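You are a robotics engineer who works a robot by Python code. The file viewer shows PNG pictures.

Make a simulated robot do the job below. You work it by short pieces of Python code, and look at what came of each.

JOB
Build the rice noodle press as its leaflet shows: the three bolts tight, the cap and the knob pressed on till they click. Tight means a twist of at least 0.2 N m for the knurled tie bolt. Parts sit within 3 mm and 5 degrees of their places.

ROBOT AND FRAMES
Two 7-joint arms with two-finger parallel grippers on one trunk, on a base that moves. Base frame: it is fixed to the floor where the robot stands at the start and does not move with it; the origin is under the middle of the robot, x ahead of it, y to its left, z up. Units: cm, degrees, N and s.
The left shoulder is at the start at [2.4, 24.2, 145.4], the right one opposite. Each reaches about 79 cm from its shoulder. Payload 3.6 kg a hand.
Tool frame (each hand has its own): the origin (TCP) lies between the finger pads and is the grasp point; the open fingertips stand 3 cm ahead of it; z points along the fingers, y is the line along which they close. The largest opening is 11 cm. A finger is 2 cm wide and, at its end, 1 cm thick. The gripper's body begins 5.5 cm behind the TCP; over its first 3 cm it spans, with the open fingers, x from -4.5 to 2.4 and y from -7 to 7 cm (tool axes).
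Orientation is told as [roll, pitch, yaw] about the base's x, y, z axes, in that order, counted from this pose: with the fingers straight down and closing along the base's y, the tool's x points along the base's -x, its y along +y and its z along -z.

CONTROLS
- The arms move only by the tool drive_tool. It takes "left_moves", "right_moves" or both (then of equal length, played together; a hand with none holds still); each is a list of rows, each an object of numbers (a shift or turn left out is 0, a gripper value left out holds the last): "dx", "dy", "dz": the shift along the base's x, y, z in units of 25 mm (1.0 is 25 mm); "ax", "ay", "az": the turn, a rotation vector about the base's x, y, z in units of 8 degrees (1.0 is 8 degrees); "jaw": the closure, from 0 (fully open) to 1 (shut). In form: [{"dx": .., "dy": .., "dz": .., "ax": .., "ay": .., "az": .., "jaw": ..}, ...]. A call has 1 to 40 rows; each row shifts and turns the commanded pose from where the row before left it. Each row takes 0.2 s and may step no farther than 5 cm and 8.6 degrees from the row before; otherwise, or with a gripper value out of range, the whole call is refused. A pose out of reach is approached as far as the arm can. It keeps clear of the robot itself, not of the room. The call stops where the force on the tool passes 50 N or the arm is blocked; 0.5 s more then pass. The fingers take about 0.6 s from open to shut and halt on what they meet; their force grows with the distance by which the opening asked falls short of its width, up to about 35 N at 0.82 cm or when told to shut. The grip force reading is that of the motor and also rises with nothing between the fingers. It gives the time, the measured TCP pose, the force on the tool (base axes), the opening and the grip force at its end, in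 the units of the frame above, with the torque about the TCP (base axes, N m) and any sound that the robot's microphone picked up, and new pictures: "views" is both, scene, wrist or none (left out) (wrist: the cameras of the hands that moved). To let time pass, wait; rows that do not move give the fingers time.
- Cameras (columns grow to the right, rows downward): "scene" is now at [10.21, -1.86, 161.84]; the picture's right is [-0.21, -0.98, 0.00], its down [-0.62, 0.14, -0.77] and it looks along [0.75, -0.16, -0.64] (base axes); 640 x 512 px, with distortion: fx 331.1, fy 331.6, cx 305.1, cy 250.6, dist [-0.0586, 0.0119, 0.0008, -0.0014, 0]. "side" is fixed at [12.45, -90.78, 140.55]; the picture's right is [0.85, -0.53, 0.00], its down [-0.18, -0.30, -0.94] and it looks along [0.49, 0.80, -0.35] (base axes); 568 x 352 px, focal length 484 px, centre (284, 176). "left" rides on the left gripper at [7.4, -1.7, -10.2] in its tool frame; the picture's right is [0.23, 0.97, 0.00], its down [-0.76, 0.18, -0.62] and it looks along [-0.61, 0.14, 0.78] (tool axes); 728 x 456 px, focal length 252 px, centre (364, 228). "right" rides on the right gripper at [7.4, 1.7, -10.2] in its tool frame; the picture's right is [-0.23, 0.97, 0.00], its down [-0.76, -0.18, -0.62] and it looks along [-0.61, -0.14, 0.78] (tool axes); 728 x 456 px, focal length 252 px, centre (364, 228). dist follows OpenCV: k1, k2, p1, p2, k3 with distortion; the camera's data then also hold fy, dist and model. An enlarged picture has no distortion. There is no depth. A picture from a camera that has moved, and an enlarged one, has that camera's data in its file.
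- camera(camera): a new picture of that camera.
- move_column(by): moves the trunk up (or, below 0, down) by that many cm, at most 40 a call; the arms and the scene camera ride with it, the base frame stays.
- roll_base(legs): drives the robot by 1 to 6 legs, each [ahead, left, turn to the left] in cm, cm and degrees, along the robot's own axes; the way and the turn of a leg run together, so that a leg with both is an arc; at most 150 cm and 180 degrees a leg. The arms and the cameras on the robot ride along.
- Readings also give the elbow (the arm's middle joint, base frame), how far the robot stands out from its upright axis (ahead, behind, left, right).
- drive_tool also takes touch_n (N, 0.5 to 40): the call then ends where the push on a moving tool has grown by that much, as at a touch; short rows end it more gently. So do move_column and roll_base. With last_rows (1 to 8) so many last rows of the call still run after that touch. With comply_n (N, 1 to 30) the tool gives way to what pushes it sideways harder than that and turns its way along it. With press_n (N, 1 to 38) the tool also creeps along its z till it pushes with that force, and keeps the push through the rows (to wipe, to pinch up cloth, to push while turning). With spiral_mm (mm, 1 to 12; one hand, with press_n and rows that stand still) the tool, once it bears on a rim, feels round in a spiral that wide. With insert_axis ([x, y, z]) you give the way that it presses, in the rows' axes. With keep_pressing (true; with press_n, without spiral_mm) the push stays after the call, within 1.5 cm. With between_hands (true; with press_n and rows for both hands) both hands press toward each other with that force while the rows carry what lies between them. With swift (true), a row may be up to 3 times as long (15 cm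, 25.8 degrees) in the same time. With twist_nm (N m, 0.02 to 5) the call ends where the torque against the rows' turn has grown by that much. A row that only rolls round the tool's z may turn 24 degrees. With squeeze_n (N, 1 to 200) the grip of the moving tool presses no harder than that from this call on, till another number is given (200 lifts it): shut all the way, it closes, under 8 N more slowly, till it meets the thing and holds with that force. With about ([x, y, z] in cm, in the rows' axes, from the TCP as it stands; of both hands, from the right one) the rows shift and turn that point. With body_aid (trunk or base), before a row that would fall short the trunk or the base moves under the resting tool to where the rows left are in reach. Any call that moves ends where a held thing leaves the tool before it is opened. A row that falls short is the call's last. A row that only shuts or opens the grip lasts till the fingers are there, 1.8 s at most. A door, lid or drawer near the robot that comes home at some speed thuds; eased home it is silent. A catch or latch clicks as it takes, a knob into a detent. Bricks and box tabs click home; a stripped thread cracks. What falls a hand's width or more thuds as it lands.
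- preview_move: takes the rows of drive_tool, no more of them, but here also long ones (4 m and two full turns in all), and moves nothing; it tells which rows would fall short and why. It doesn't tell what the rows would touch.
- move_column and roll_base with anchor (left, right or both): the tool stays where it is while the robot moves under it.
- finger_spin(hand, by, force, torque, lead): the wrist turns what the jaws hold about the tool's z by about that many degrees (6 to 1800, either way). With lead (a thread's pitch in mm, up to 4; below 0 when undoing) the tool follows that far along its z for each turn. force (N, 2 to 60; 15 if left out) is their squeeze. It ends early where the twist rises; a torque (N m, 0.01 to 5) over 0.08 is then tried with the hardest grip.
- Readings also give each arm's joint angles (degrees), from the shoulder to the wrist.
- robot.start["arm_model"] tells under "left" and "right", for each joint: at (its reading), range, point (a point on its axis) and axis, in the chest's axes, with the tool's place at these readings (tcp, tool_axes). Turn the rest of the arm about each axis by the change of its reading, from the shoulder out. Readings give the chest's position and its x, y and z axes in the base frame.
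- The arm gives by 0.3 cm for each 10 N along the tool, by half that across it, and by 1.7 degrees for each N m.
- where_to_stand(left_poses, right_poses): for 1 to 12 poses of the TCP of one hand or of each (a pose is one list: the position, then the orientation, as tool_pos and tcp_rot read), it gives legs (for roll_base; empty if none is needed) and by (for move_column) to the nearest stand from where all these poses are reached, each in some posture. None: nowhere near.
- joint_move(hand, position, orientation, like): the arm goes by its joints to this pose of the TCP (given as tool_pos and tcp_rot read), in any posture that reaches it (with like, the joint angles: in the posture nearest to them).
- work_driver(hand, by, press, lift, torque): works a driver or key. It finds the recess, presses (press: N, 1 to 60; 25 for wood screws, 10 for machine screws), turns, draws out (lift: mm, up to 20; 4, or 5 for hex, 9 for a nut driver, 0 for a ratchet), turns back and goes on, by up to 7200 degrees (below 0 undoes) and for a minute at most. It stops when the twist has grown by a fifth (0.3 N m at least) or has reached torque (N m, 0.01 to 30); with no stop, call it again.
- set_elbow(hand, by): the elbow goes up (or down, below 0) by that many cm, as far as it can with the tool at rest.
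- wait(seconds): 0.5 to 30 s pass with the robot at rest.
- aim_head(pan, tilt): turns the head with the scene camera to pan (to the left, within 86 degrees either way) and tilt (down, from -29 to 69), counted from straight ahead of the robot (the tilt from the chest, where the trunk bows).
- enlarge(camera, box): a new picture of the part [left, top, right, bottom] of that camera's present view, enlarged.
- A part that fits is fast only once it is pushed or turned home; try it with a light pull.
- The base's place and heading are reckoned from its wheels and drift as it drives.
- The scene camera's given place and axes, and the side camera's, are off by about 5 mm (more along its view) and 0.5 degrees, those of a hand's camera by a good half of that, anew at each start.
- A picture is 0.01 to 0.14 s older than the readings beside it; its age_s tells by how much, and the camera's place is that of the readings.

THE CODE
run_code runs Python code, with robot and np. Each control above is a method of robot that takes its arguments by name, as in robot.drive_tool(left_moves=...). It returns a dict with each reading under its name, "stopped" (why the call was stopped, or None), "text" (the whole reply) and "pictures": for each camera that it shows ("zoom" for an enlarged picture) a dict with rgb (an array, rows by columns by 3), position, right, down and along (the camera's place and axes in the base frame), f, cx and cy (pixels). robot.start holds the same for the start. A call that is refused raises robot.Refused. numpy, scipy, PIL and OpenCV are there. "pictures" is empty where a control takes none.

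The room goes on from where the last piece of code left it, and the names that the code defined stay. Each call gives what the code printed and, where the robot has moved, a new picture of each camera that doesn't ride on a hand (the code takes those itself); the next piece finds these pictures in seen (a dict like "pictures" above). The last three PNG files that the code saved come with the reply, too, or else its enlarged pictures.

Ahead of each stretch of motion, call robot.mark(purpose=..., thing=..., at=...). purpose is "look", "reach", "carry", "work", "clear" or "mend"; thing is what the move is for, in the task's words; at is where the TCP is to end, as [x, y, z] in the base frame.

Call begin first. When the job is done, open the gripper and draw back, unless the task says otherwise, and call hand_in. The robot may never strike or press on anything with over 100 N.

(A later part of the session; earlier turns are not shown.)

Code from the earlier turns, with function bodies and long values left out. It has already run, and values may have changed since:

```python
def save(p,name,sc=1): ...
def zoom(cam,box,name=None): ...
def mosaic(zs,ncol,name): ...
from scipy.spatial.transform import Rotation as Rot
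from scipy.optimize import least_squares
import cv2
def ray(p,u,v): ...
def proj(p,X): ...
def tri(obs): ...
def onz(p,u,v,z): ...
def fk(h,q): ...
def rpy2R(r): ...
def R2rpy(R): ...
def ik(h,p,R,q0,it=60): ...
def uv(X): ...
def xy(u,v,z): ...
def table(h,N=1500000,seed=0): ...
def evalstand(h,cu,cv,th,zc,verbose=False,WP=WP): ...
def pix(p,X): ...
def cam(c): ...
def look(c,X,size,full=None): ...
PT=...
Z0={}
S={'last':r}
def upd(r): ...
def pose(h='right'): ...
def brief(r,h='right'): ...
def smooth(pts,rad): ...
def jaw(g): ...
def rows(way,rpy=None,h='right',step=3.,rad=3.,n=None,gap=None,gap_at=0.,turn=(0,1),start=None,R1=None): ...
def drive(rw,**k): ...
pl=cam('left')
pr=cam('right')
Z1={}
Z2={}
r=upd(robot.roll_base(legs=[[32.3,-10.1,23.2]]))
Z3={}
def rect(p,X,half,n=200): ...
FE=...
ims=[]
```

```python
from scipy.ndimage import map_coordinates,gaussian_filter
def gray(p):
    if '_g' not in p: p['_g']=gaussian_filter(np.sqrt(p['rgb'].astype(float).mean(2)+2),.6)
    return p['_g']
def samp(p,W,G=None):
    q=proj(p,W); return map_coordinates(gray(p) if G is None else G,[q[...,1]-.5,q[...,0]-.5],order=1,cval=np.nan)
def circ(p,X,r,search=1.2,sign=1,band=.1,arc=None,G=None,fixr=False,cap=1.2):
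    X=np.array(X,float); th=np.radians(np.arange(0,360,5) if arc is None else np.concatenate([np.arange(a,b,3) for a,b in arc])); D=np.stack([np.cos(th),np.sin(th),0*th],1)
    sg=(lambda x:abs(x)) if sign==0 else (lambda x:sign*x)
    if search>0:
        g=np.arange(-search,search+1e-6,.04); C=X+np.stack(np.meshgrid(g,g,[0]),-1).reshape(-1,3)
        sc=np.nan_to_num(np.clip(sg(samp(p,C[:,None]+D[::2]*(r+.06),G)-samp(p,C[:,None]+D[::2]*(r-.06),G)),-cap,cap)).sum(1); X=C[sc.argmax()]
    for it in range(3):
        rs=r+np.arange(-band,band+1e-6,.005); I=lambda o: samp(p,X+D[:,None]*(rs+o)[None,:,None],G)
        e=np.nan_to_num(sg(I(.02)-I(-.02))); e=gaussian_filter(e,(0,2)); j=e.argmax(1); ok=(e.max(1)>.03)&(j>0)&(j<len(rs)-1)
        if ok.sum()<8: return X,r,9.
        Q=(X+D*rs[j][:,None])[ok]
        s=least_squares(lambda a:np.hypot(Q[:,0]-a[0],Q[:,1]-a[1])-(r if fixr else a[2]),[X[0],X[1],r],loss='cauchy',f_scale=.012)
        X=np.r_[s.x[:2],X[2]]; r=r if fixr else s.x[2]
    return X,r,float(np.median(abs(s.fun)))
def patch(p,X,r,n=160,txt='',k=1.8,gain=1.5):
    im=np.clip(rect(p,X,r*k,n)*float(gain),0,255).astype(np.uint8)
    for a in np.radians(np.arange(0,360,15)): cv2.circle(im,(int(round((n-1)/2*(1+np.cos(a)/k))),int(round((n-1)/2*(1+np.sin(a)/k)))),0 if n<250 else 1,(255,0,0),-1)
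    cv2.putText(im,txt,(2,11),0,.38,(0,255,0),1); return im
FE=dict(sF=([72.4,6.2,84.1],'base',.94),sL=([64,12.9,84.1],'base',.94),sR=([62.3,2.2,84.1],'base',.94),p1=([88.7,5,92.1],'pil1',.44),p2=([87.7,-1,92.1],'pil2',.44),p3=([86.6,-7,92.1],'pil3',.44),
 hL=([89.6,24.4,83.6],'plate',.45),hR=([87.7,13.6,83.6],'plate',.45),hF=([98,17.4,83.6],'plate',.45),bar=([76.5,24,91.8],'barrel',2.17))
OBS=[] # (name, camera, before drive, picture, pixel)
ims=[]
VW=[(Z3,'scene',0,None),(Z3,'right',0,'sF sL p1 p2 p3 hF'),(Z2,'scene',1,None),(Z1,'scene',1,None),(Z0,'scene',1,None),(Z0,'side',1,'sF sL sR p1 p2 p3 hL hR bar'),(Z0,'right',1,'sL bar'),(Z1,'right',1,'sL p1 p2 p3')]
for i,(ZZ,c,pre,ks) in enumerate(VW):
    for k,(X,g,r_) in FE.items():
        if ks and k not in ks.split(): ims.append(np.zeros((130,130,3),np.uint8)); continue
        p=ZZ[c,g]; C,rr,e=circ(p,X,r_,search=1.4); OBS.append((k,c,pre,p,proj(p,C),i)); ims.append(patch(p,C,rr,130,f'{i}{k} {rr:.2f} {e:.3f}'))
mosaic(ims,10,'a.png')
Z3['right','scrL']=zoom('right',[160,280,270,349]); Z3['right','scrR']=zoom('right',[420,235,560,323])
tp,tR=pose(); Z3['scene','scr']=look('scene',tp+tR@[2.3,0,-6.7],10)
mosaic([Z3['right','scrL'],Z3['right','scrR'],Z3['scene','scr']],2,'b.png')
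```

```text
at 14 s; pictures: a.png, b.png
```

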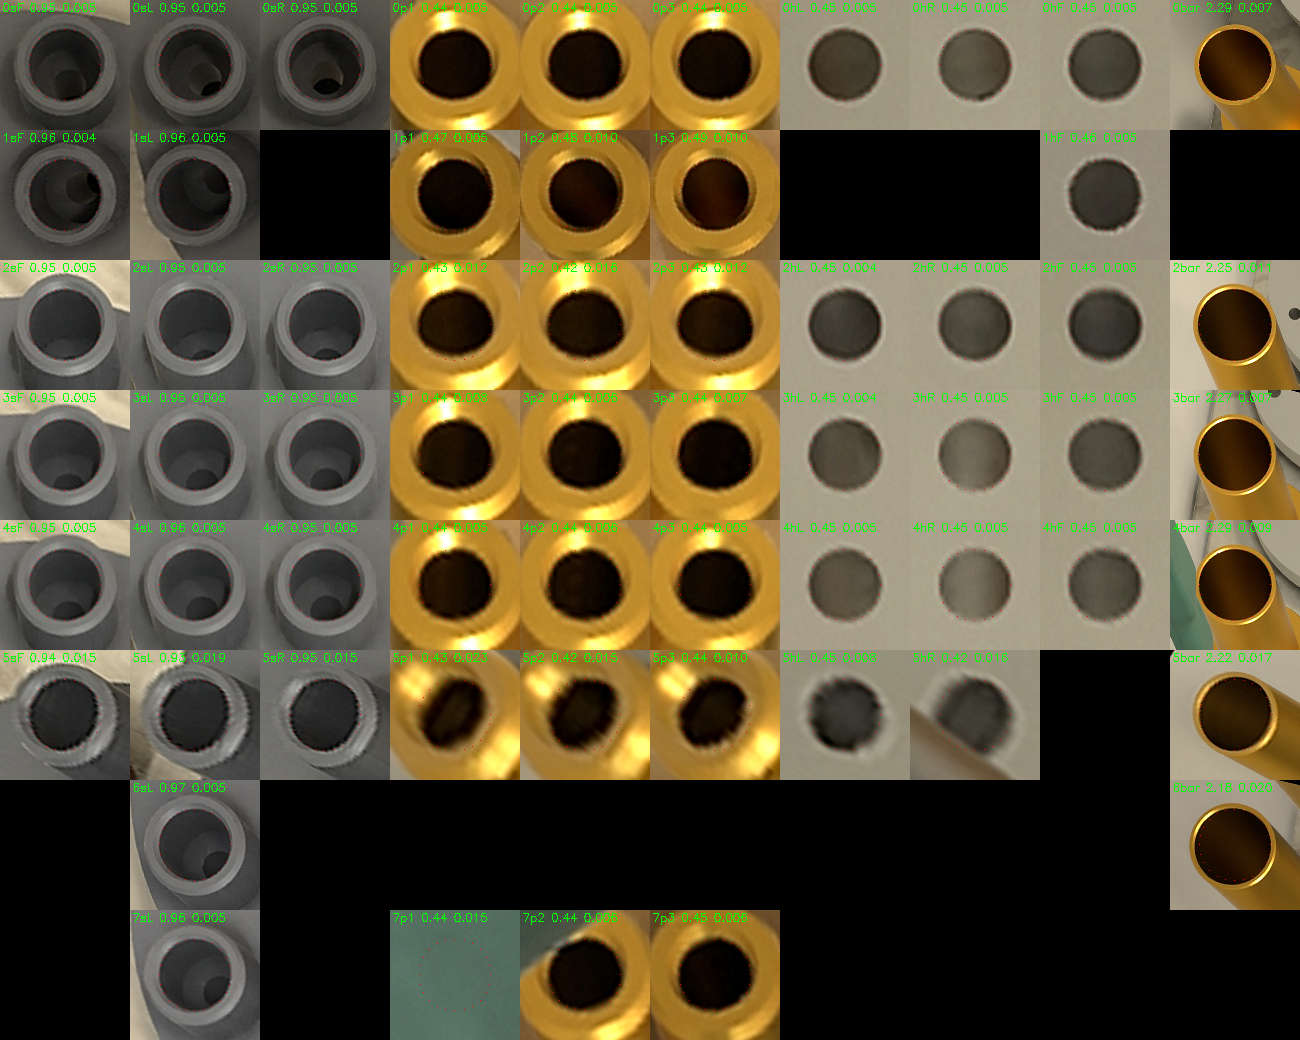

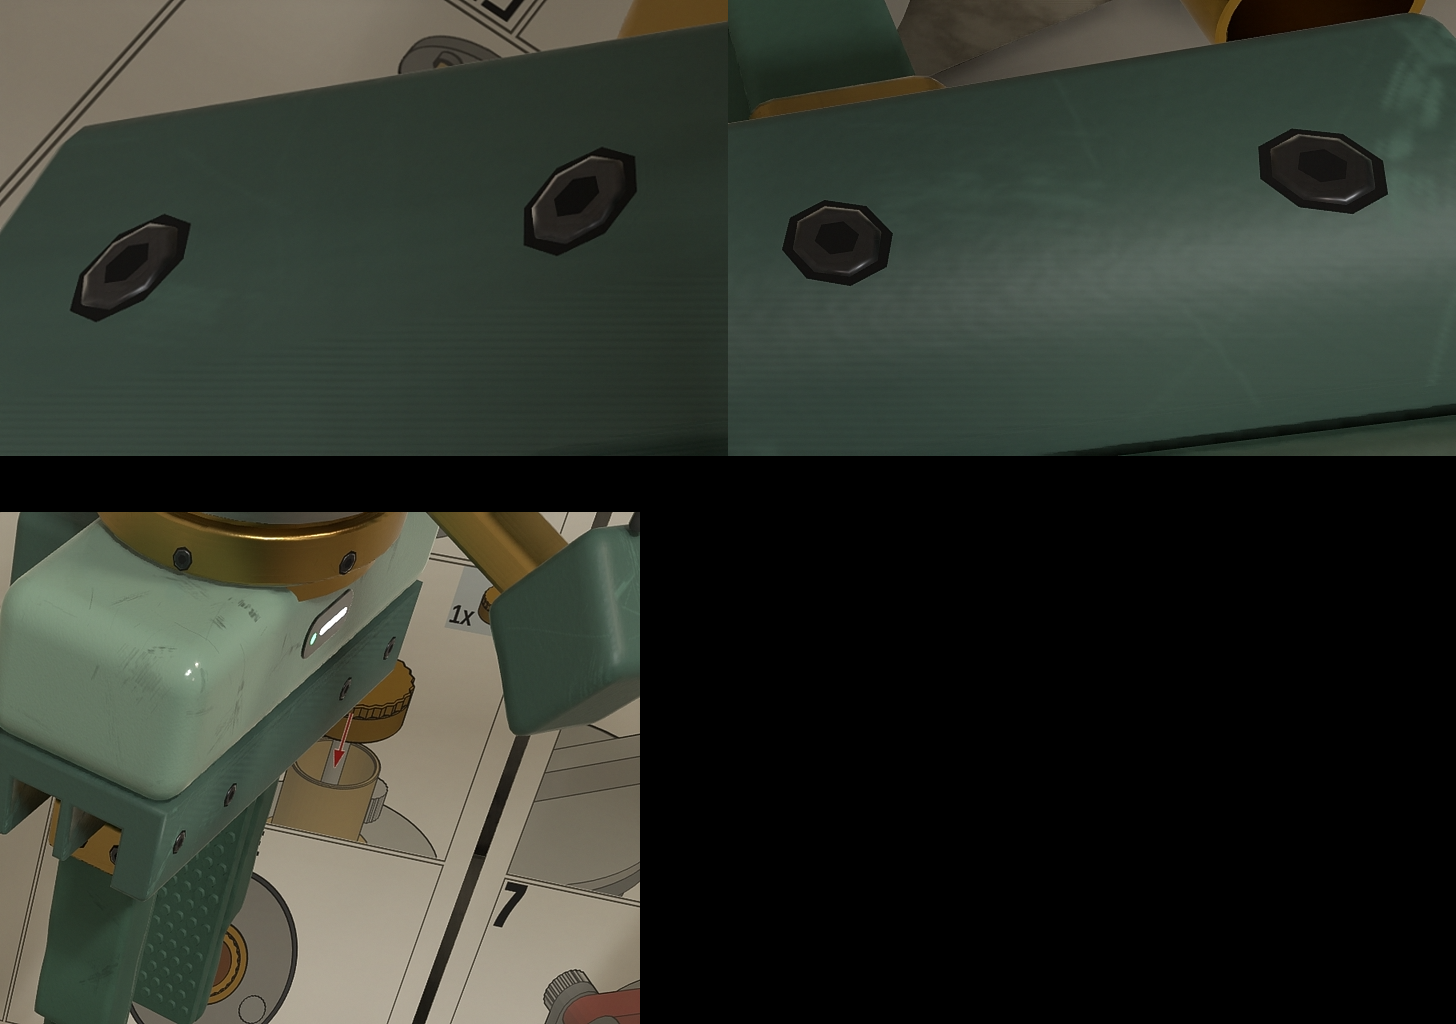

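```python
OBS=[o for o in OBS if (o[0],o[5]) not in (('p1',7),('bar',6))]
def st(r): return np.array(r['right_tool_pos'],float),rpy2R(r['right_tcp_rot'])
# screws, index 0..3 from -y to +y
TOBS=[(0,'right',0,Z3['right','scrL'],(130.5,267.5),st(Z3['state'])),(1,'right',0,Z3['right','scrL'],(580,201),st(Z3['state'])),(2,'right',0,Z3['right','scrR'],(837.5-728,242.5),st(Z3['state'])),(3,'right',0,Z3['right','scrR'],(1322.5-728,170.5),st(Z3['state']))]
TOBS+=[(i,'scene',0,Z3['scene','scr'],(u_,v_-512),st(Z3['state'])) for i,(u_,v_) in enumerate([(389,648),(346,689),(230,795),(180,842)])]
TOBS+=[(i,'scene',0,Z2['scene','grip'],(u_,v_-512),st(Z2['state'])) for i,(u_,v_) in enumerate([(494,601),(457,634.5),(361,723),(319,762.5)])]
TOBS+=[(i,'side',0,Z1['side','grip'],(u_-728,v_-512),st(Z1['state'])) for i,(u_,v_) in enumerate([(1095,565),(1045,564),(928.5,563),(882,562.5)])]
def corr(p,e):
    B=np.stack([p['right'],p['down'],p['along']],1); B2=B@Rot.from_rotvec(np.radians(e[3:])).as_matrix()
    q=dict(p); q['position']=p['position']+B@e[:3]; q['right'],q['down'],q['along']=B2.T; q['raw']=p; return q
def BA(verbose=True):
    names=sorted({o[0] for o in OBS}); cams=['scene','side','right']
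    def unpack(x): return {c:x[6*i:6*i+6] for i,c in enumerate(cams)},x[18:24],x[24:28],{k:x[28+3*i:31+3*i] for i,k in enumerate(names)}
    def lat(q,X,px): return (proj(q,X)-px)/q['f']*((X-q['position'])@q['along'])
    def res(x,show=False):
        E,od,sc,P=unpack(x); out=[]; Ro=Rot.from_rotvec(np.radians(od[3:])).as_matrix(); c0=np.array([34,-3,0])
        for k,c,pre,p,px,i in OBS:
            X=Ro@(P[k]-c0)+c0+od[:3] if pre else P[k]
            d=lat(corr(p,E[c]),X,px); out+=list(d/(.03 if pre else .015))
            if show and np.linalg.norm(d)>.035: print(i,k,c,d)
        for j,c,pre,p,px,(tp,tR) in TOBS:
            X=tp+tR@np.array([sc[0],[-sc[2],-sc[1],sc[1],sc[2]][j],sc[3]]); d=lat(corr(p,E[c]),X,np.array(px)); out+=list(d/(.01 if c=='right' else .04))
            if show and np.linalg.norm(d)>.035: print('screw',j,c,d)
        for c in cams: out+=list(E[c]/(.3 if c=='right' else .6))
        out+=list(od/[1,1,.1,.1,.1,1])
        return np.array(out)
    x0=np.r_[np.zeros(24),2.3,2.8,5,-6.7,np.concatenate([FE[k][0] for k in names])]
    s=least_squares(res,x0,loss='soft_l1',f_scale=2); res(s.x,verbose); sd=np.sqrt(np.diag(np.linalg.inv(s.jac.T@s.jac)))
    E,od,sc,P=unpack(s.x); Es,_,_,Ps=unpack(sd)
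    print('rms',np.sqrt(np.mean(s.fun**2)).round(2),'odo',od,'screw',sc)
    for c in E: print(c,E[c],Es[c])
    for k in P: print(k,P[k],Ps[k])
    return E,od,P
ERR,ODO,PP=BA()
for a,b in (('sF','sL'),('sL','sR'),('sR','sF'),('hF','hL'),('hL','hR'),('hR','hF'),('p1','p2'),('p2','p3')): print(a,b,np.linalg.norm(PP[a]-PP[b]).round(3))
```

```text
2 sL scene [ 0.016 -0.041]
2 p3 scene [-0.029  0.024]
2 hF scene [-0.008 -0.036]
5 bar side [ 0.043 -0.02 ]
6 sL right [-0.029 -0.056]
7 sL right [ 0.047 -0.026]
7 p2 right [0.009 0.035]
7 p3 right [0.01  0.045]
rms 0.51 odo [-0.583 -0.04  -0.002 -0.033 -0.008 -0.268] screw [ 2.2    2.531  4.613 -6.372]
scene [ 0.024  0.204 -0.37   0.714  0.325 -0.255] [0.06  0.097 0.042 0.05  0.035 0.022]
side [-0.11   0.7   -0.135  0.398 -0.048  0.011] [0.103 0.197 0.132 0.074 0.057 0.069]
right [ 0.146  0.269  0.086 -0.034  0.054  0.111] [0.016 0.09  0.053 0.058 0.04  0.038]
bar [76.994 23.621 92.379] [0.056 0.058 0.093]
hF [98.188 17.064 84.441] [0.047 0.056 0.098]
hL [90.006 23.941 84.305] [0.064 0.059 0.097]
hR [88.256 13.319 84.273] [0.055 0.054 0.099]
p1 [89.409  4.835 92.638] [0.035 0.052 0.094]
p2 [88.418 -1.103 92.63 ] [0.035 0.052 0.097]
p3 [87.425 -7.025 92.624] [0.037 0.053 0.101]
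sF [73.006  5.884 84.656] [0.034 0.051 0.104]
sL [64.55  12.547 84.668] [0.038 0.051 0.104]
sR [62.998  1.909 84.628] [0.043 0.052 0.115]
sF sL 10.766
sL sR 10.751
sR sF 10.768
hF hL 10.689
hL hR 10.765
hR hF 10.616
p1 p2 6.02
p2 p3 6.004
at 14 s; pictures: none, as the robot has not moved
```

```python
def L(c,X,size,full=None):
    f_=corr(full or cam(c),ERR[c]); return corr(look(c,X,size,f_),ERR[c])
def tool(hc=None):
    return pose()
YAW=60
tgt=PP['p3']+[0,0,5]
robot.mark(purpose='reach',thing='pillar',at=list(PP['p3']+[0,0,-1]))
r=drive(rows([tgt],rpy=[0,0,YAW],gap=3.6)); print(tgt)
VI=[10]
def addobs(c,keys,size=7,search=.4):
    f_=cam(c); ims=[]; VI[0]+=1
    for k in keys.split():
        p=L(c,PP[k],size,f_); C,rr,e=circ(p,PP[k],FE[k][2],search=search); print(c,k,C-PP[k],round(rr,3),round(e,3))
        if e<.012 and abs(rr-FE[k][2])<.06: OBS.append((k,c,0,p['raw'],proj(p,C),VI[0]))
        ims.append(patch(p,C,rr,160,f'{VI[0]}{k} {rr:.2f} {e:.3f}'))
    return ims
FE['bar']=(FE['bar'][0],'barrel',2.24)
ims=addobs('right','p3 p2 hL hR hF sF sL')
mosaic(ims,7,'a.png'); save(cam('right'),'h.png',1.5)
```

```text
stopped: None | t 15.3
  tool_pos [87.32 -6.87 97.76];  tcp_rot [ 0.2  0.  60.2];  force [-0.6  0.2 -0.4];  wrist_torque [ 0.04 -0.01  0.  ];  finger_gap 3.63;  grasp_force 0.1;  joint angles [  92.3   51.   -92.9  105.1  117.2 -101.7   49.6];  elbow [ 78.88 -34.31 119.8 ];
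  >> right joints allow a turn about the tool's z of: [130.0, -250.0]
[87.425 -7.025 97.624]
right p3 [0.012 0.088 0.   ] 0.455 0.0
right p2 [0.043 0.112 0.   ] 0.424 0.032
right hL [-0.101  0.287  0.   ] 0.436 0.023
right hR [-0.049  0.197  0.   ] 0.449 0.005
right hF [-0.46  -0.349  0.   ] 0.486 0.024
right sF [-0.039  0.13   0.   ] 0.959 0.0
right sL [-0.042  0.13   0.   ] 0.953 0.005
at 15 s; pictures: scene, side, a.png, h.png
```

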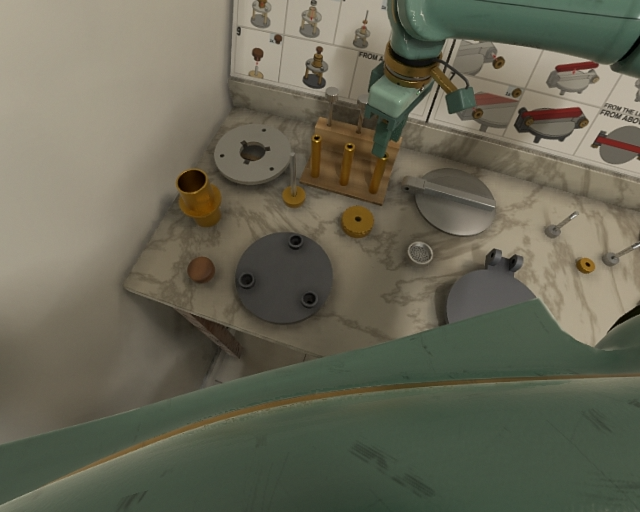

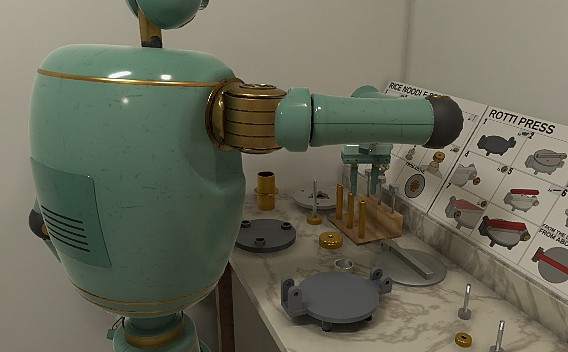

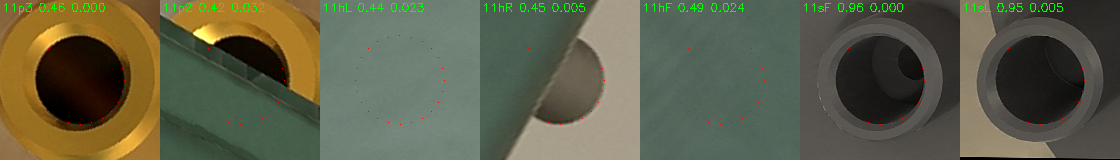

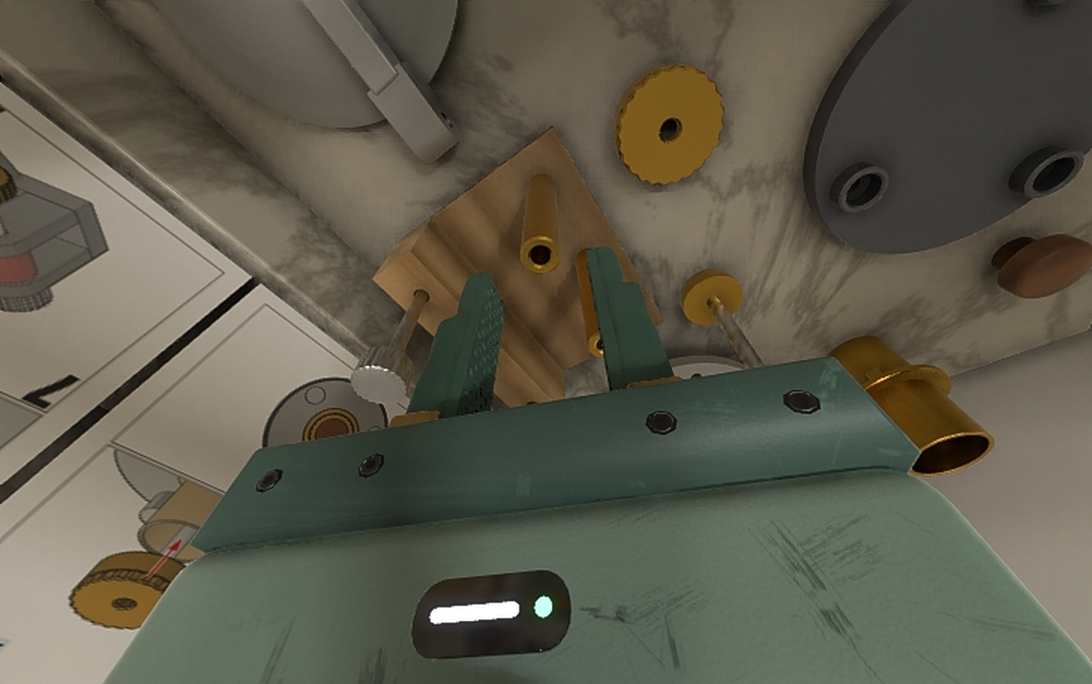

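```python
def addscrews(c,show=None):
    tp,tR=pose(); p=L(c,tp+tR@[2.2,0,-6.4],11); ims=[]
    for j,y in enumerate((-4.61,-2.53,2.53,4.61)):
        # work in a frame whose z is the tool's x
        B=np.stack([tR[:,1],tR[:,2],tR[:,0]],0); q=dict(p); q['position']=B@(p['position']-tp)
        for a in ('right','down','along'): q[a]=B@p[a]
        C,rr,e=circ(q,[y,-6.37,2.2],.25,search=.3,band=.07); print('screw',c,j,C,round(rr,3),round(e,3)); ims.append(patch(q,C,rr))
        if e<.015 and abs(rr-.25)<.04: TOBS.append((j,c,0,p['raw'],proj(q,C),(tp,tR)))
    return ims
ims=addscrews('scene')+addobs('scene','sF sL sR p1 p2 hL hR hF')
mosaic(ims,6,'a.png')
ERR,ODO,PP=BA()
print(S['last']['chest position'],S['last']['robot x, y, heading'])
```

```text
screw scene 0 [-4.972 -6.18   2.2  ] 0.239 0.016
screw scene 1 [-2.876 -6.196  2.2  ] 0.249 0.009
screw scene 2 [ 2.196 -6.167  2.2  ] 0.241 0.013
screw scene 3 [ 4.267 -6.151  2.2  ] 0.237 0.012
scene sF [-0.031 -0.004  0.   ] 0.956 0.0
scene sL [-0.029  0.005  0.   ] 0.954 0.0
scene sR [-0.037 -0.002  0.   ] 0.957 0.0
scene p1 [-0.057 -0.015  0.   ] 0.454 0.005
scene p2 [-0.048 -0.001  0.   ] 0.454 0.005
scene hL [-0.044 -0.022  0.   ] 0.456 0.0
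scene hR [-0.047 -0.009  0.   ] 0.457 0.0
scene hF [-0.039 -0.029  0.   ] 0.456 0.0
1 sF right [0.033 0.022]
1 sL right [0.021 0.062]
2 sL scene [-0.002 -0.035]
2 p3 scene [-0.048 -0.005]
2 hR scene [-0.024 -0.034]
2 hF scene [-0.02  -0.043]
3 p1 scene [0.019 0.031]
4 p3 scene [-0.031  0.019]
5 hR side [-0.078 -0.034]
5 bar side [ 0.055 -0.013]
6 sL right [-0.031 -0.056]
7 sL right [ 0.033 -0.011]
7 p3 right [-0.001  0.052]
11 p3 right [-0.015 -0.036]
11 sF right [-0.015 -0.037]
screw 0 scene [0.039 0.018]
screw 2 scene [0.037 0.005]
screw 0 scene [0.022 0.031]
screw 1 scene [0.035 0.036]
screw 2 scene [0.047 0.026]
screw 3 scene [0.039 0.014]
screw 1 scene [-0.083  0.054]
screw 2 scene [-0.081  0.033]
screw 3 scene [-0.088  0.03 ]
rms 0.87 odo [-0.644 -0.026 -0.018 -0.025 -0.033 -0.258] screw [ 2.194  2.516  4.586 -6.478]
scene [ 0.064  0.062 -0.404  0.667  0.287 -0.299] [0.059 0.083 0.041 0.043 0.034 0.021]
side [-0.044  0.531  0.014  0.387 -0.122  0.026] [0.1   0.177 0.119 0.068 0.054 0.064]
right [ 0.13   0.348  0.039 -0.008  0.14   0.05 ] [0.016 0.083 0.052 0.047 0.036 0.034]
bar [76.977 23.58  92.55 ] [0.054 0.057 0.083]
hF [98.107 17.047 84.608] [0.044 0.054 0.089]
hL [89.93  23.902 84.489] [0.059 0.057 0.088]
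hR [88.12  13.291 84.54 ] [0.034 0.052 0.082]
p1 [89.374  4.842 92.785] [0.035 0.052 0.083]
p2 [88.393 -1.08  92.777] [0.035 0.052 0.086]
p3 [87.407 -6.982 92.792] [0.033 0.052 0.088]
sF [72.996  5.878 84.855] [0.035 0.05  0.085]
sL [64.56  12.526 84.862] [0.038 0.049 0.083]
sR [63.006  1.904 84.841] [0.042 0.05  0.096]
[38.12, -1.52, 121.99] [34.31, -3.5, 23.9]
at 15 s; pictures: a.png
```

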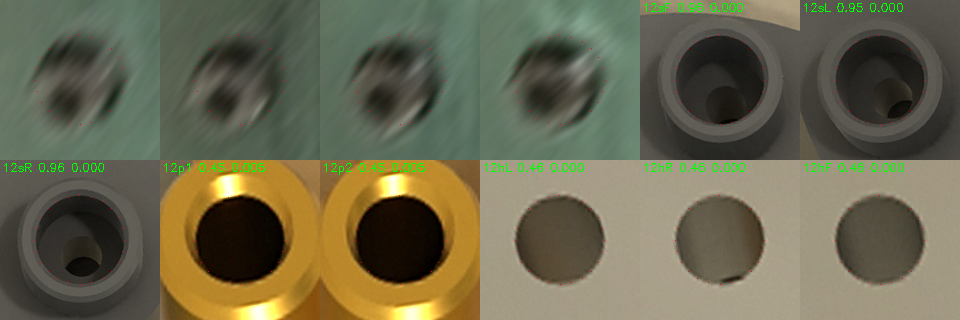

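```python
p=L('right',PP['p3'],5); C,rr,e=circ(p,PP['p3'],.455,search=.3); print(C,rr,e)
p0=pose()[0]; tgt=np.r_[C[:2],91.8]; print('delta',tgt-p0)
r=drive(rows([tgt],rpy=[0,0,YAW],step=2)); print(tgt,pose()[0]-tgt)
p=L('right',np.r_[C[:2],88],10); save(p,'a.png'); C2,rr,e=circ(p,C,.455,search=.3); print(C2,rr,e)
save(L('side',np.r_[C[:2],89],16),'b.png',1.5)
```

```text
[87.396 -6.961 92.792] 0.4774577148807405 0.009832098888195862
delta [ 0.076 -0.091 -5.96 ]
stopped: None | t 16.8
  tool_pos [87.18 -6.87 91.72];  tcp_rot [-0.4  0.2 59.6];  force [ 0.4 -0.5 -0.4];  wrist_torque [-0.03 -0.03  0.  ];  finger_gap 3.63;  grasp_force 0.0;  joint angles [ 84.6  49.4 -93.7 102.4 107.5 -95.   47.3];  elbow [ 78.58 -34.01 116.52];
  >> right joints allow a turn about the tool's z of: [130.0, -220.0]
[87.396 -6.961 91.8  ] [-0.216  0.091 -0.08 ]
[87.262 -7.022 92.792] 0.44927983662958326 0.005088962152631604
at 17 s; pictures: scene, side, a.png, b.png
```

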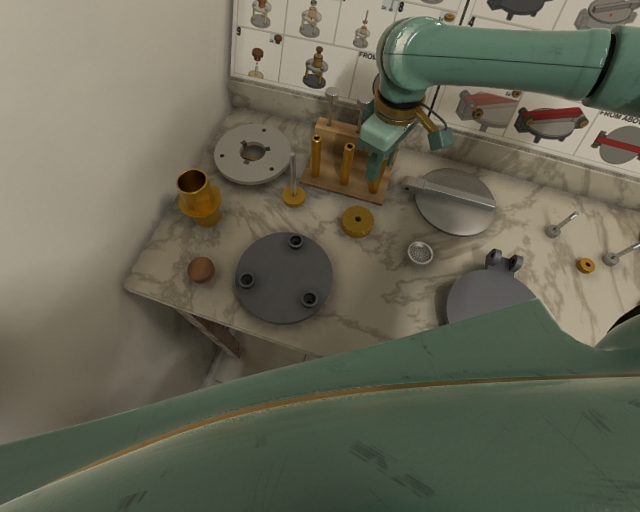

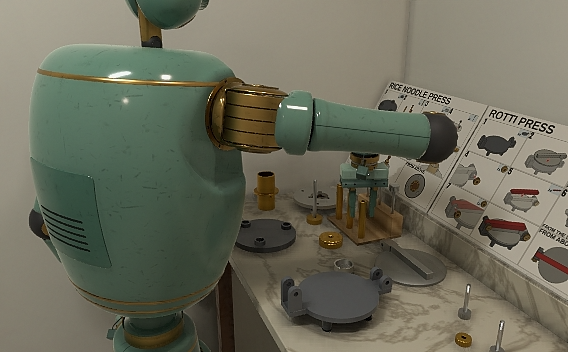

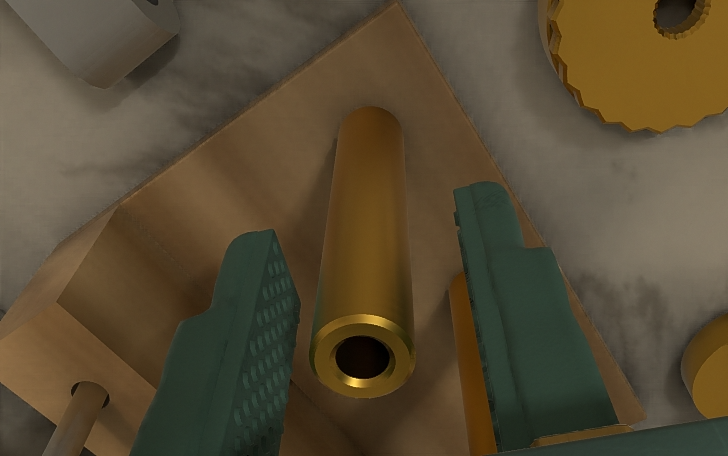

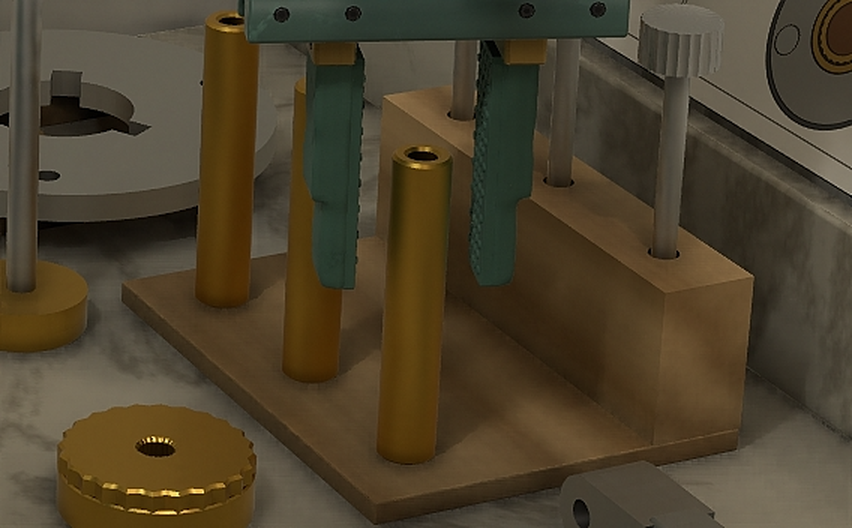

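```python
print(zoom('right',[300,100,460,200])['f'])
r=drive([dict(dx=.09/2.5,dy=-.08/2.5,jaw=jaw(2.4)),dict(jaw=1.0),dict()],squeeze_n=30)
G0=pose(); pa=L('right',G0[0]+[0,0,-4],10); save(pa,'a.png')
robot.mark(purpose='carry',thing='pillar',at=[73,5.9,93])
r=drive(rows([G0[0]+[0,0,5]],step=1.5))
pb=L('right',pose()[0]+[0,0,-4],10); mosaic([pa,pb],1,'a.png')
save(L('side',pose()[0]+[0,0,-6],20),'b.png',1.5)
```

```text
1147.4
stopped: None | t 18.1
  tool_pos [87.26 -7.12 91.7 ];  tcp_rot [-0.3  0.2 59.7];  force [ 0.1 -0.4  1. ];  wrist_torque [-0.02  0.03  0.  ];  finger_gap 1.65;  grasp_force 26.0;  joint angles [ 84.5  49.6 -93.6 102.2 107.7 -95.   46.7];  elbow [ 78.56 -34.19 116.63];
  >> right joints allow a turn about the tool's z of: [130.0, -220.0]
stopped: None | t 19.8
  tool_pos [87.46 -7.26 96.71];  tcp_rot [-0.4  0.2 59.8];  force [ 0.2 -0.3 -2.2];  wrist_torque [-0.05 -0.01 -0.02];  finger_gap 1.65;  grasp_force 26.2;  joint angles [  90.7   51.   -92.9  104.8  115.2 -101.    49.7];  elbow [ 78.7  -34.44 118.99];
  >> right joints allow a turn about the tool's z of: [130.0, -230.0]
at 20 s; pictures: scene, side, a.png, b.png
```

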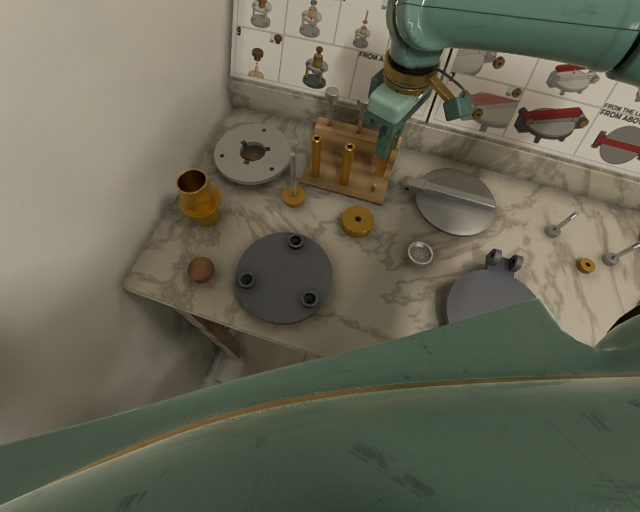

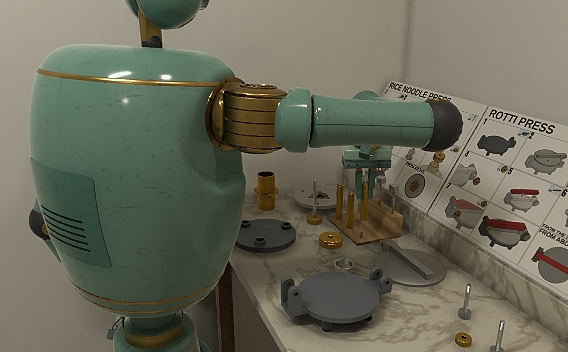

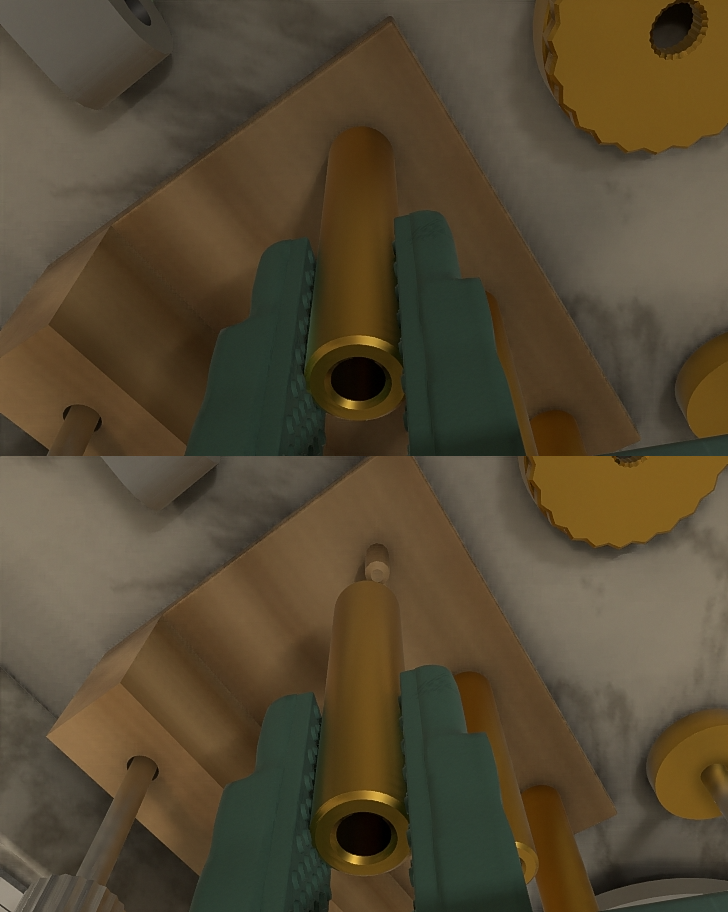

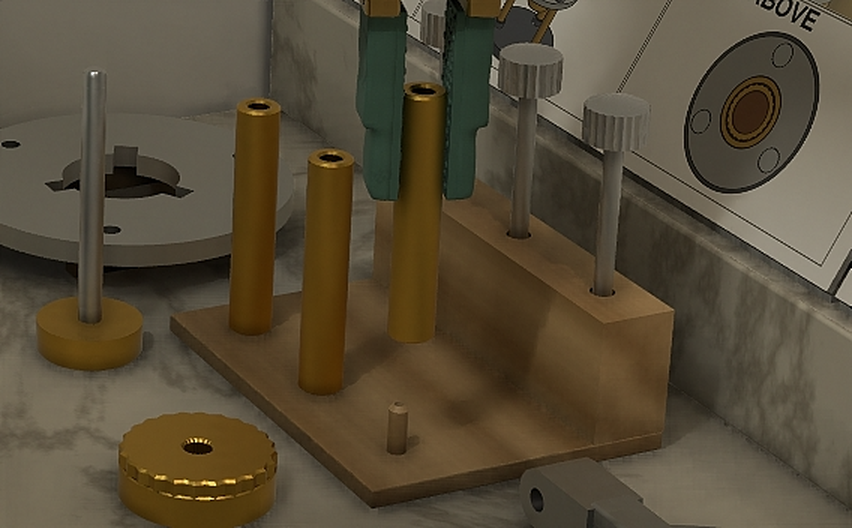

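```python
tgt=np.r_[PP['sL'][:2],95.4]
rw=rows([tgt],rpy=[0,0,YAW],step=4); print(robot.preview_move(right_moves=rw)['text'])
robot.mark(purpose='carry',thing='pillar',at=[64.6,12.5,92.8])
r=drive(rw); print(pose()[0]-tgt)
def sat(p):
    a=p['rgb'].astype(float); return gaussian_filter((a[...,0]-a[...,2])/(a[...,0]+a[...,2]+10)*8,.6)
def az(p,X): d=p['position']-X; return np.degrees(np.arctan2(d[1],d[0]))
def over(p,circs,gain=1.3,pts=()):
    im=np.clip(p['rgb']*float(gain),0,255).astype(np.uint8); cols=[(255,0,0),(0,255,0),(0,160,255),(255,0,255),(255,255,0),(0,255,255)]
    th=np.radians(np.arange(0,360,6))
    for i,(X,r_) in enumerate(circs):
        for q in proj(p,np.array(X)+r_*np.stack([np.cos(th),np.sin(th),0*th],1)): cv2.circle(im,(int(q[0]),int(q[1])),1,cols[i%6],-1)
    for X in pts:
        q=proj(p,X); cv2.drawMarker(im,(int(q[0]),int(q[1])),(255,0,0),0,9,1)
    return im
tp,tR=pose()
ph=L('right',PP['sL']+[0,0,.7],5); ps=L('scene',PP['sL']+[0,0,.7],6); pd=L('side',PP['sL']+[0,0,4],14); pt=L('right',tp+[0,0,1],3)
top=circ(pt,tp+[0,0,1.08],.45,search=.4); print('top',top,top[0]-tp)
b0=top[0]-[0,0,9.8]
mosaic([over(p_,[(PP['sL'],.955),(b0,.87)]) for p_ in (ph,ps,pd)]+[over(pt,[top[:2],(top[0],.87)])],2,'a.png')
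```

```text
every row is in reach
stopped: None | t 22.2
  tool_pos [64.64 12.51 95.19];  tcp_rot [ 0.2 -0.1 60.1];  force [ 0.   0.5 -2.1];  wrist_torque [-0.01  0.   -0.03];  finger_gap 1.65;  grasp_force 26.3;  joint angles [ 93.    9.3 -99.9 110.6 112.3 -97.6  95.8];  elbow [ 79.34 -12.22 118.92];
  >> right joints allow a turn about the tool's z of: [80.0, -290.0]
[ 0.08  -0.016 -0.21 ]
top (array([64.969, 12.665, 96.27 ]), np.float64(0.4742462272562444), 0.005425198188925978) [0.329 0.155 1.08 ]
at 22 s; pictures: scene, side, a.png
```

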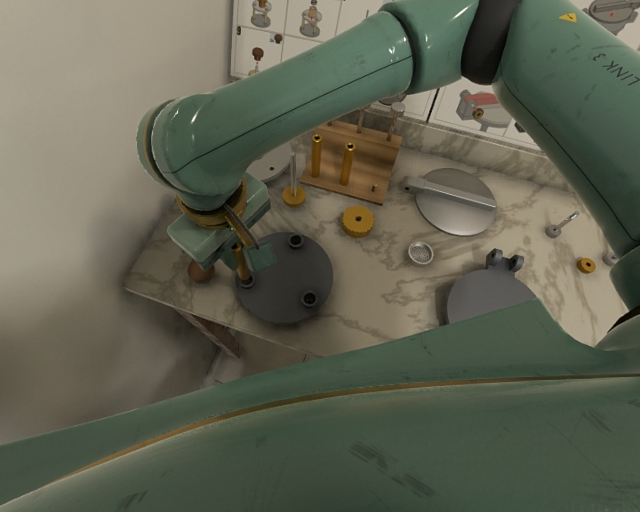

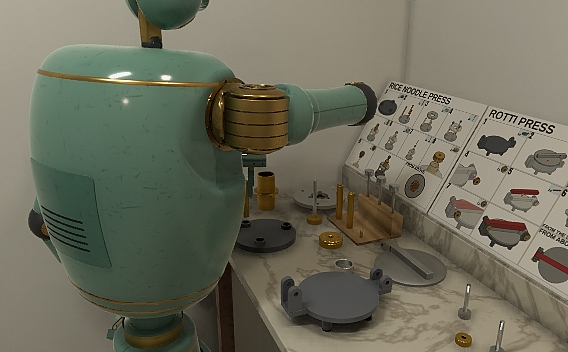

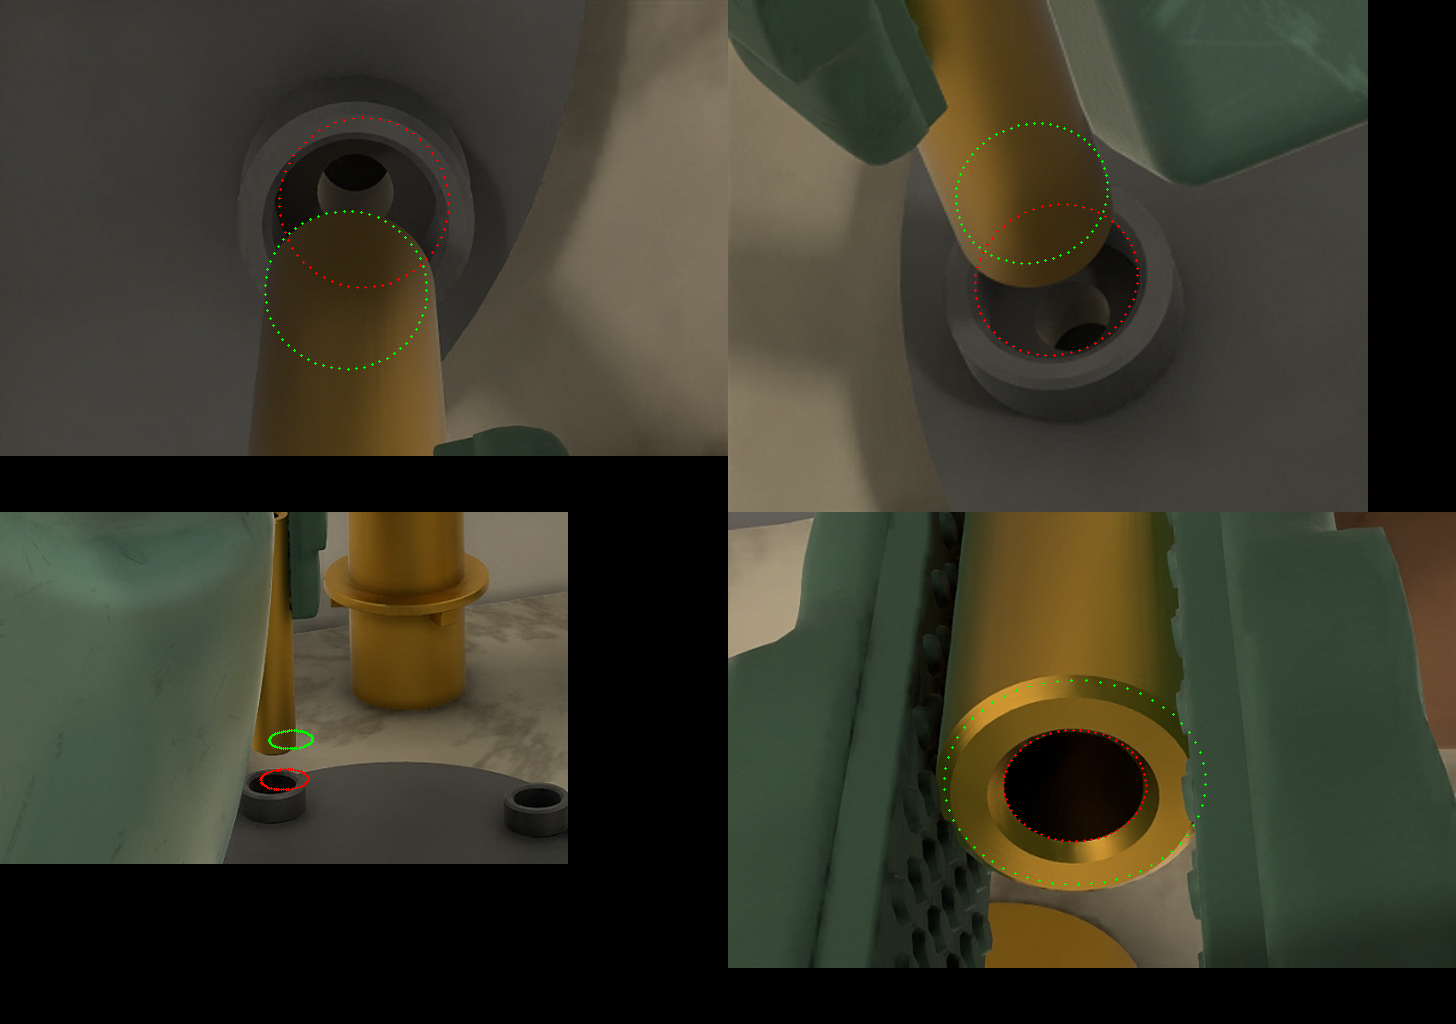

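```python
def L(c,X,size,full=None):
    def cc(p):
        q=corr(p,ERR[c])
        if c=='side':
            Ro=Rot.from_rotvec(np.radians(ODO[3:])).as_matrix(); c0=np.array([34,-3,0])
            q['position']=Ro.T@(q['position']-c0-ODO[:3])+c0
            for a in ('right','down','along'): q[a]=Ro.T@q[a]
        q['st']=pose(); return q
    return cc(look(c,X,size,cc(full or cam(c))))
for p_,(a,b) in ((Z3['right','grip'],st(Z3['state'])),(pa['raw'],G0),(pt['raw'],pose())): print(b.T@(p_['position']-a),b.T@p_['along'],b.T@p_['right'],p_['f'],p_['cx'],p_['cy'])
t_=circ(pa,G0[0]+[0,0,1.08],.45,search=.4); print(t_,G0[1].T@(t_[0]-G0[0]))
print(tR.T@(top[0]-tp))
for p_ in (ph,ps):
    a=az(p_,PP['sL'])
    s_=circ(p_,PP['sL'],.955,search=.4,arc=[(a-80,a+80)],fixr=True)
    b_=circ(p_,np.r_[PP['sL'][:2],86.45],.87,search=.5,arc=[(a-80,a+80)],sign=-1,G=sat(p_))
    print(round(a),s_,b_,b_[0]-s_[0])
```

```text
[  7.533   1.733 -10.163] [-0.607 -0.141  0.782] [-0.226  0.974 -0.   ] 484.4 363.0 238.6
[  7.285   1.571 -10.163] [-0.607 -0.139  0.782] [-0.225  0.974 -0.002] 714.3 366.8 379.5
[  7.346   1.569 -10.347] [-0.607 -0.143  0.781] [-0.228  0.974  0.   ] 1817.7 367.6 274.9
(array([87.465, -7.001, 92.78 ]), np.float64(0.46006190242462447), 0.0053616625476650415) [-0.203 -0.122 -1.08 ]
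[-0.3   -0.204 -1.08 ]
-132 (array([64.719, 12.588, 84.862]), 0.955, 0.0471025652734966) (array([64.956, 12.72 , 86.45 ]), np.float64(0.9055997141791959), 0.004897902112026287) [0.237 0.132 1.588]
-146 (array([64.532, 12.501, 84.862]), 0.955, 0.004974319036356256) (array([64.715, 12.581, 86.45 ]), np.float64(0.9010613468570882), 0.00495516733870438) [0.183 0.081 1.588]
at 22 s; pictures: none, as the robot has not moved
```

```python
def relsolve(items):
    # items: (picture, A, B) with A, B points on the seen rays; solves B-A
    A_=[];b_=[]
    for p,A,B in items:
        d=(A+B)/2-p['position']; w=1/np.sqrt(np.linalg.norm(d)); d/=np.linalg.norm(d); M=(np.eye(3)-np.outer(d,d))*w; A_.append(M); b_.append(M@(B-A))
    return np.linalg.lstsq(np.vstack(A_),np.concatenate(b_),rcond=None)[0]
def pil_meas(k,zb,cams=('right','scene','side')):
    items=[];ims=[]
    for c in cams:
        p_=L(c,PP[k]+[0,0,.7],5); a=az(p_,PP[k])
        if c=='side': s_=circ(p_,PP[k],.955,search=.6,fixr=True)
        else: s_=circ(p_,PP[k],.955,search=.3,arc=[(a-100,a+100)],fixr=True,cap=3,band=.06)
        b_=circ(p_,np.r_[PP[k][:2],zb],.9,search=.5 if c!='side' else 1.,arc=[(a-80,a+80)],sign=-1,G=sat(p_),fixr=True)
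        print(c,s_[0],round(s_[2],3),b_[0],round(b_[2],3),'rel',b_[0]-s_[0]); ims.append(over(p_,[s_[:2],b_[:2]]))
        if max(s_[2],b_[2])<.025: items.append((p_,s_[0],b_[0]))
    mosaic(ims,2,'a.png'); return items
it=pil_meas('sL',86.45); print(relsolve(it))
```

```text
right [64.709 12.603 84.862] 0.009 [64.952 12.714 86.45 ] 0.005 rel [0.243 0.111 1.588]
scene [64.535 12.506 84.862] 0.001 [64.716 12.585 86.45 ] 0.005 rel [0.182 0.079 1.588]
side [64.555 12.519 84.862] 0.01 [64.818 12.777 86.45 ] 0.021 rel [0.263 0.258 1.588]
[0.203 0.084 1.662]
at 22 s; pictures: a.png
```

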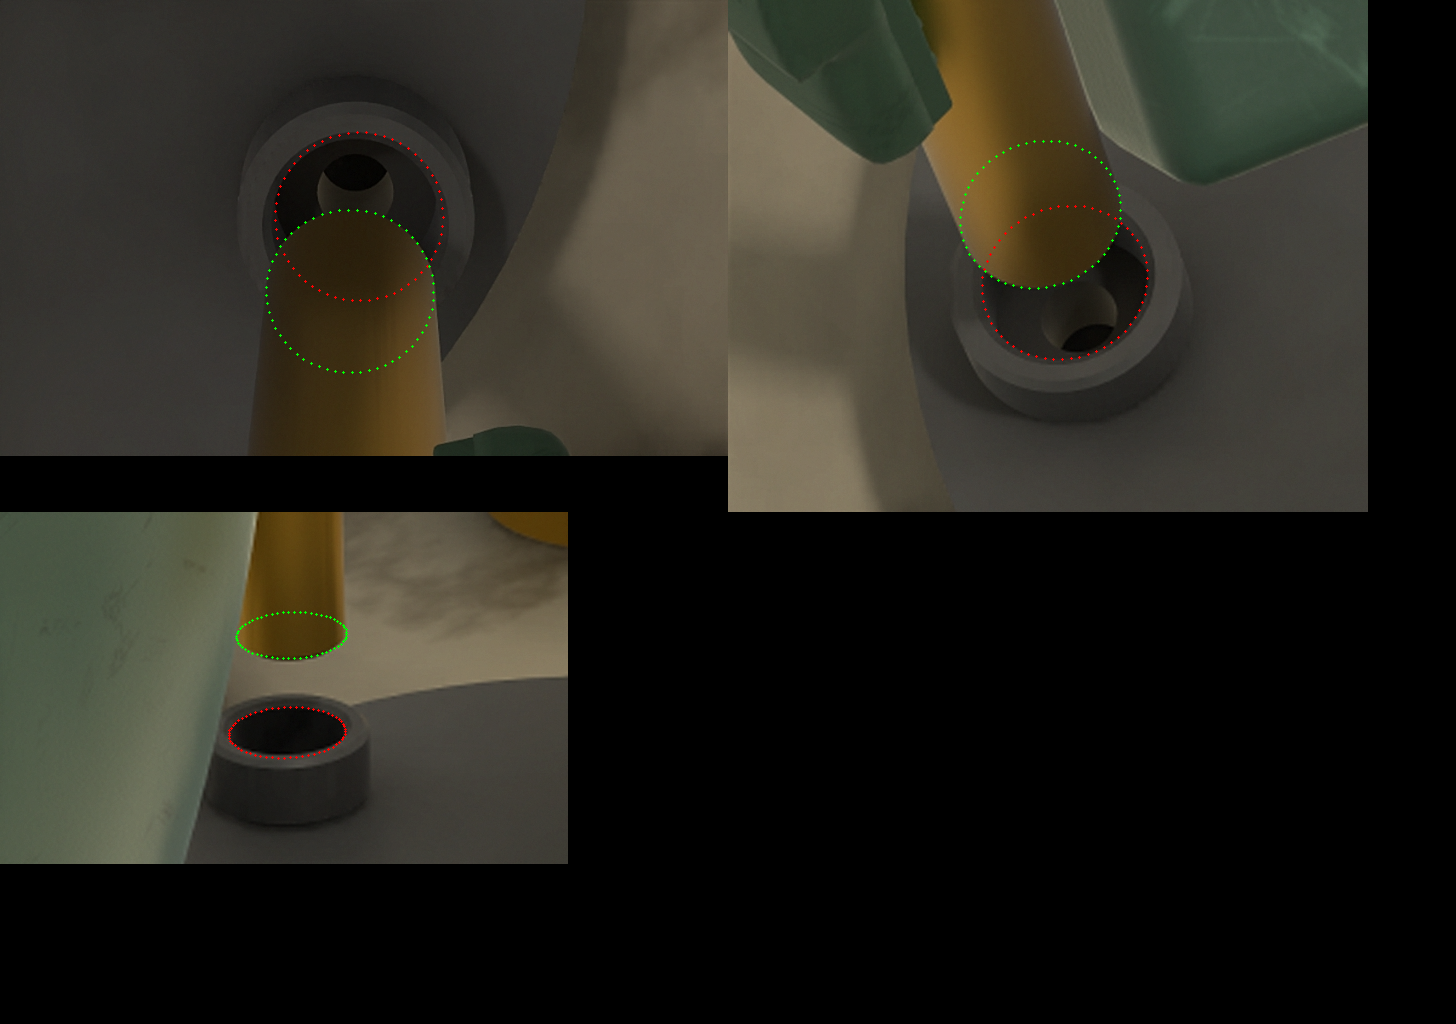

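```python
def rel(*ds,**k):
    return [dict(dx=float(d[0]/2.5),dy=float(d[1]/2.5),dz=float(d[2]/2.5),**k) for d in ds]
z0=pose()[0][2]
r=drive(rel([-.13,-.05,-.4],[-.07,-.035,-.5],[0,0,-.4],[0,0,-.3],[0,0,-.3],[0,0,-.25],[0,0,-.2],[0,0,-.2],[0,0,-.2]),touch_n=6)
print(z0-pose()[0][2])
mosaic([L(c,PP['sL']+[0,0,.7],5) for c in ('right','scene','side')],2,'a.png')
```

```text
stopped: stopped in row 7 (right hand): the force on the tool changed by as much as was asked; the commanded pose now lies on the row's line, as far along as the tool got | t 24.1
  tool_pos [64.37 12.51 93.61];  tcp_rot [-0.1 -0.2 60.1];  force [ 0.4 -0.2 -1.3];  wrist_torque [-0.01 -0.05  0.02];  finger_gap 1.65;  grasp_force 25.6;  joint angles [  91.1    8.8 -101.3  110.2  109.3  -96.6   96. ];  elbow [ 78.76 -11.98 117.78];
  >> right joints allow a turn about the tool's z of: [80.0, -290.0]
  >> stopped in row 7 (right hand): the force on the tool changed by as much as was asked; the commanded pose now lies on the row's line, as far along as the tool got
1.5799999999999983
at 24 s; pictures: scene, side, a.png
```

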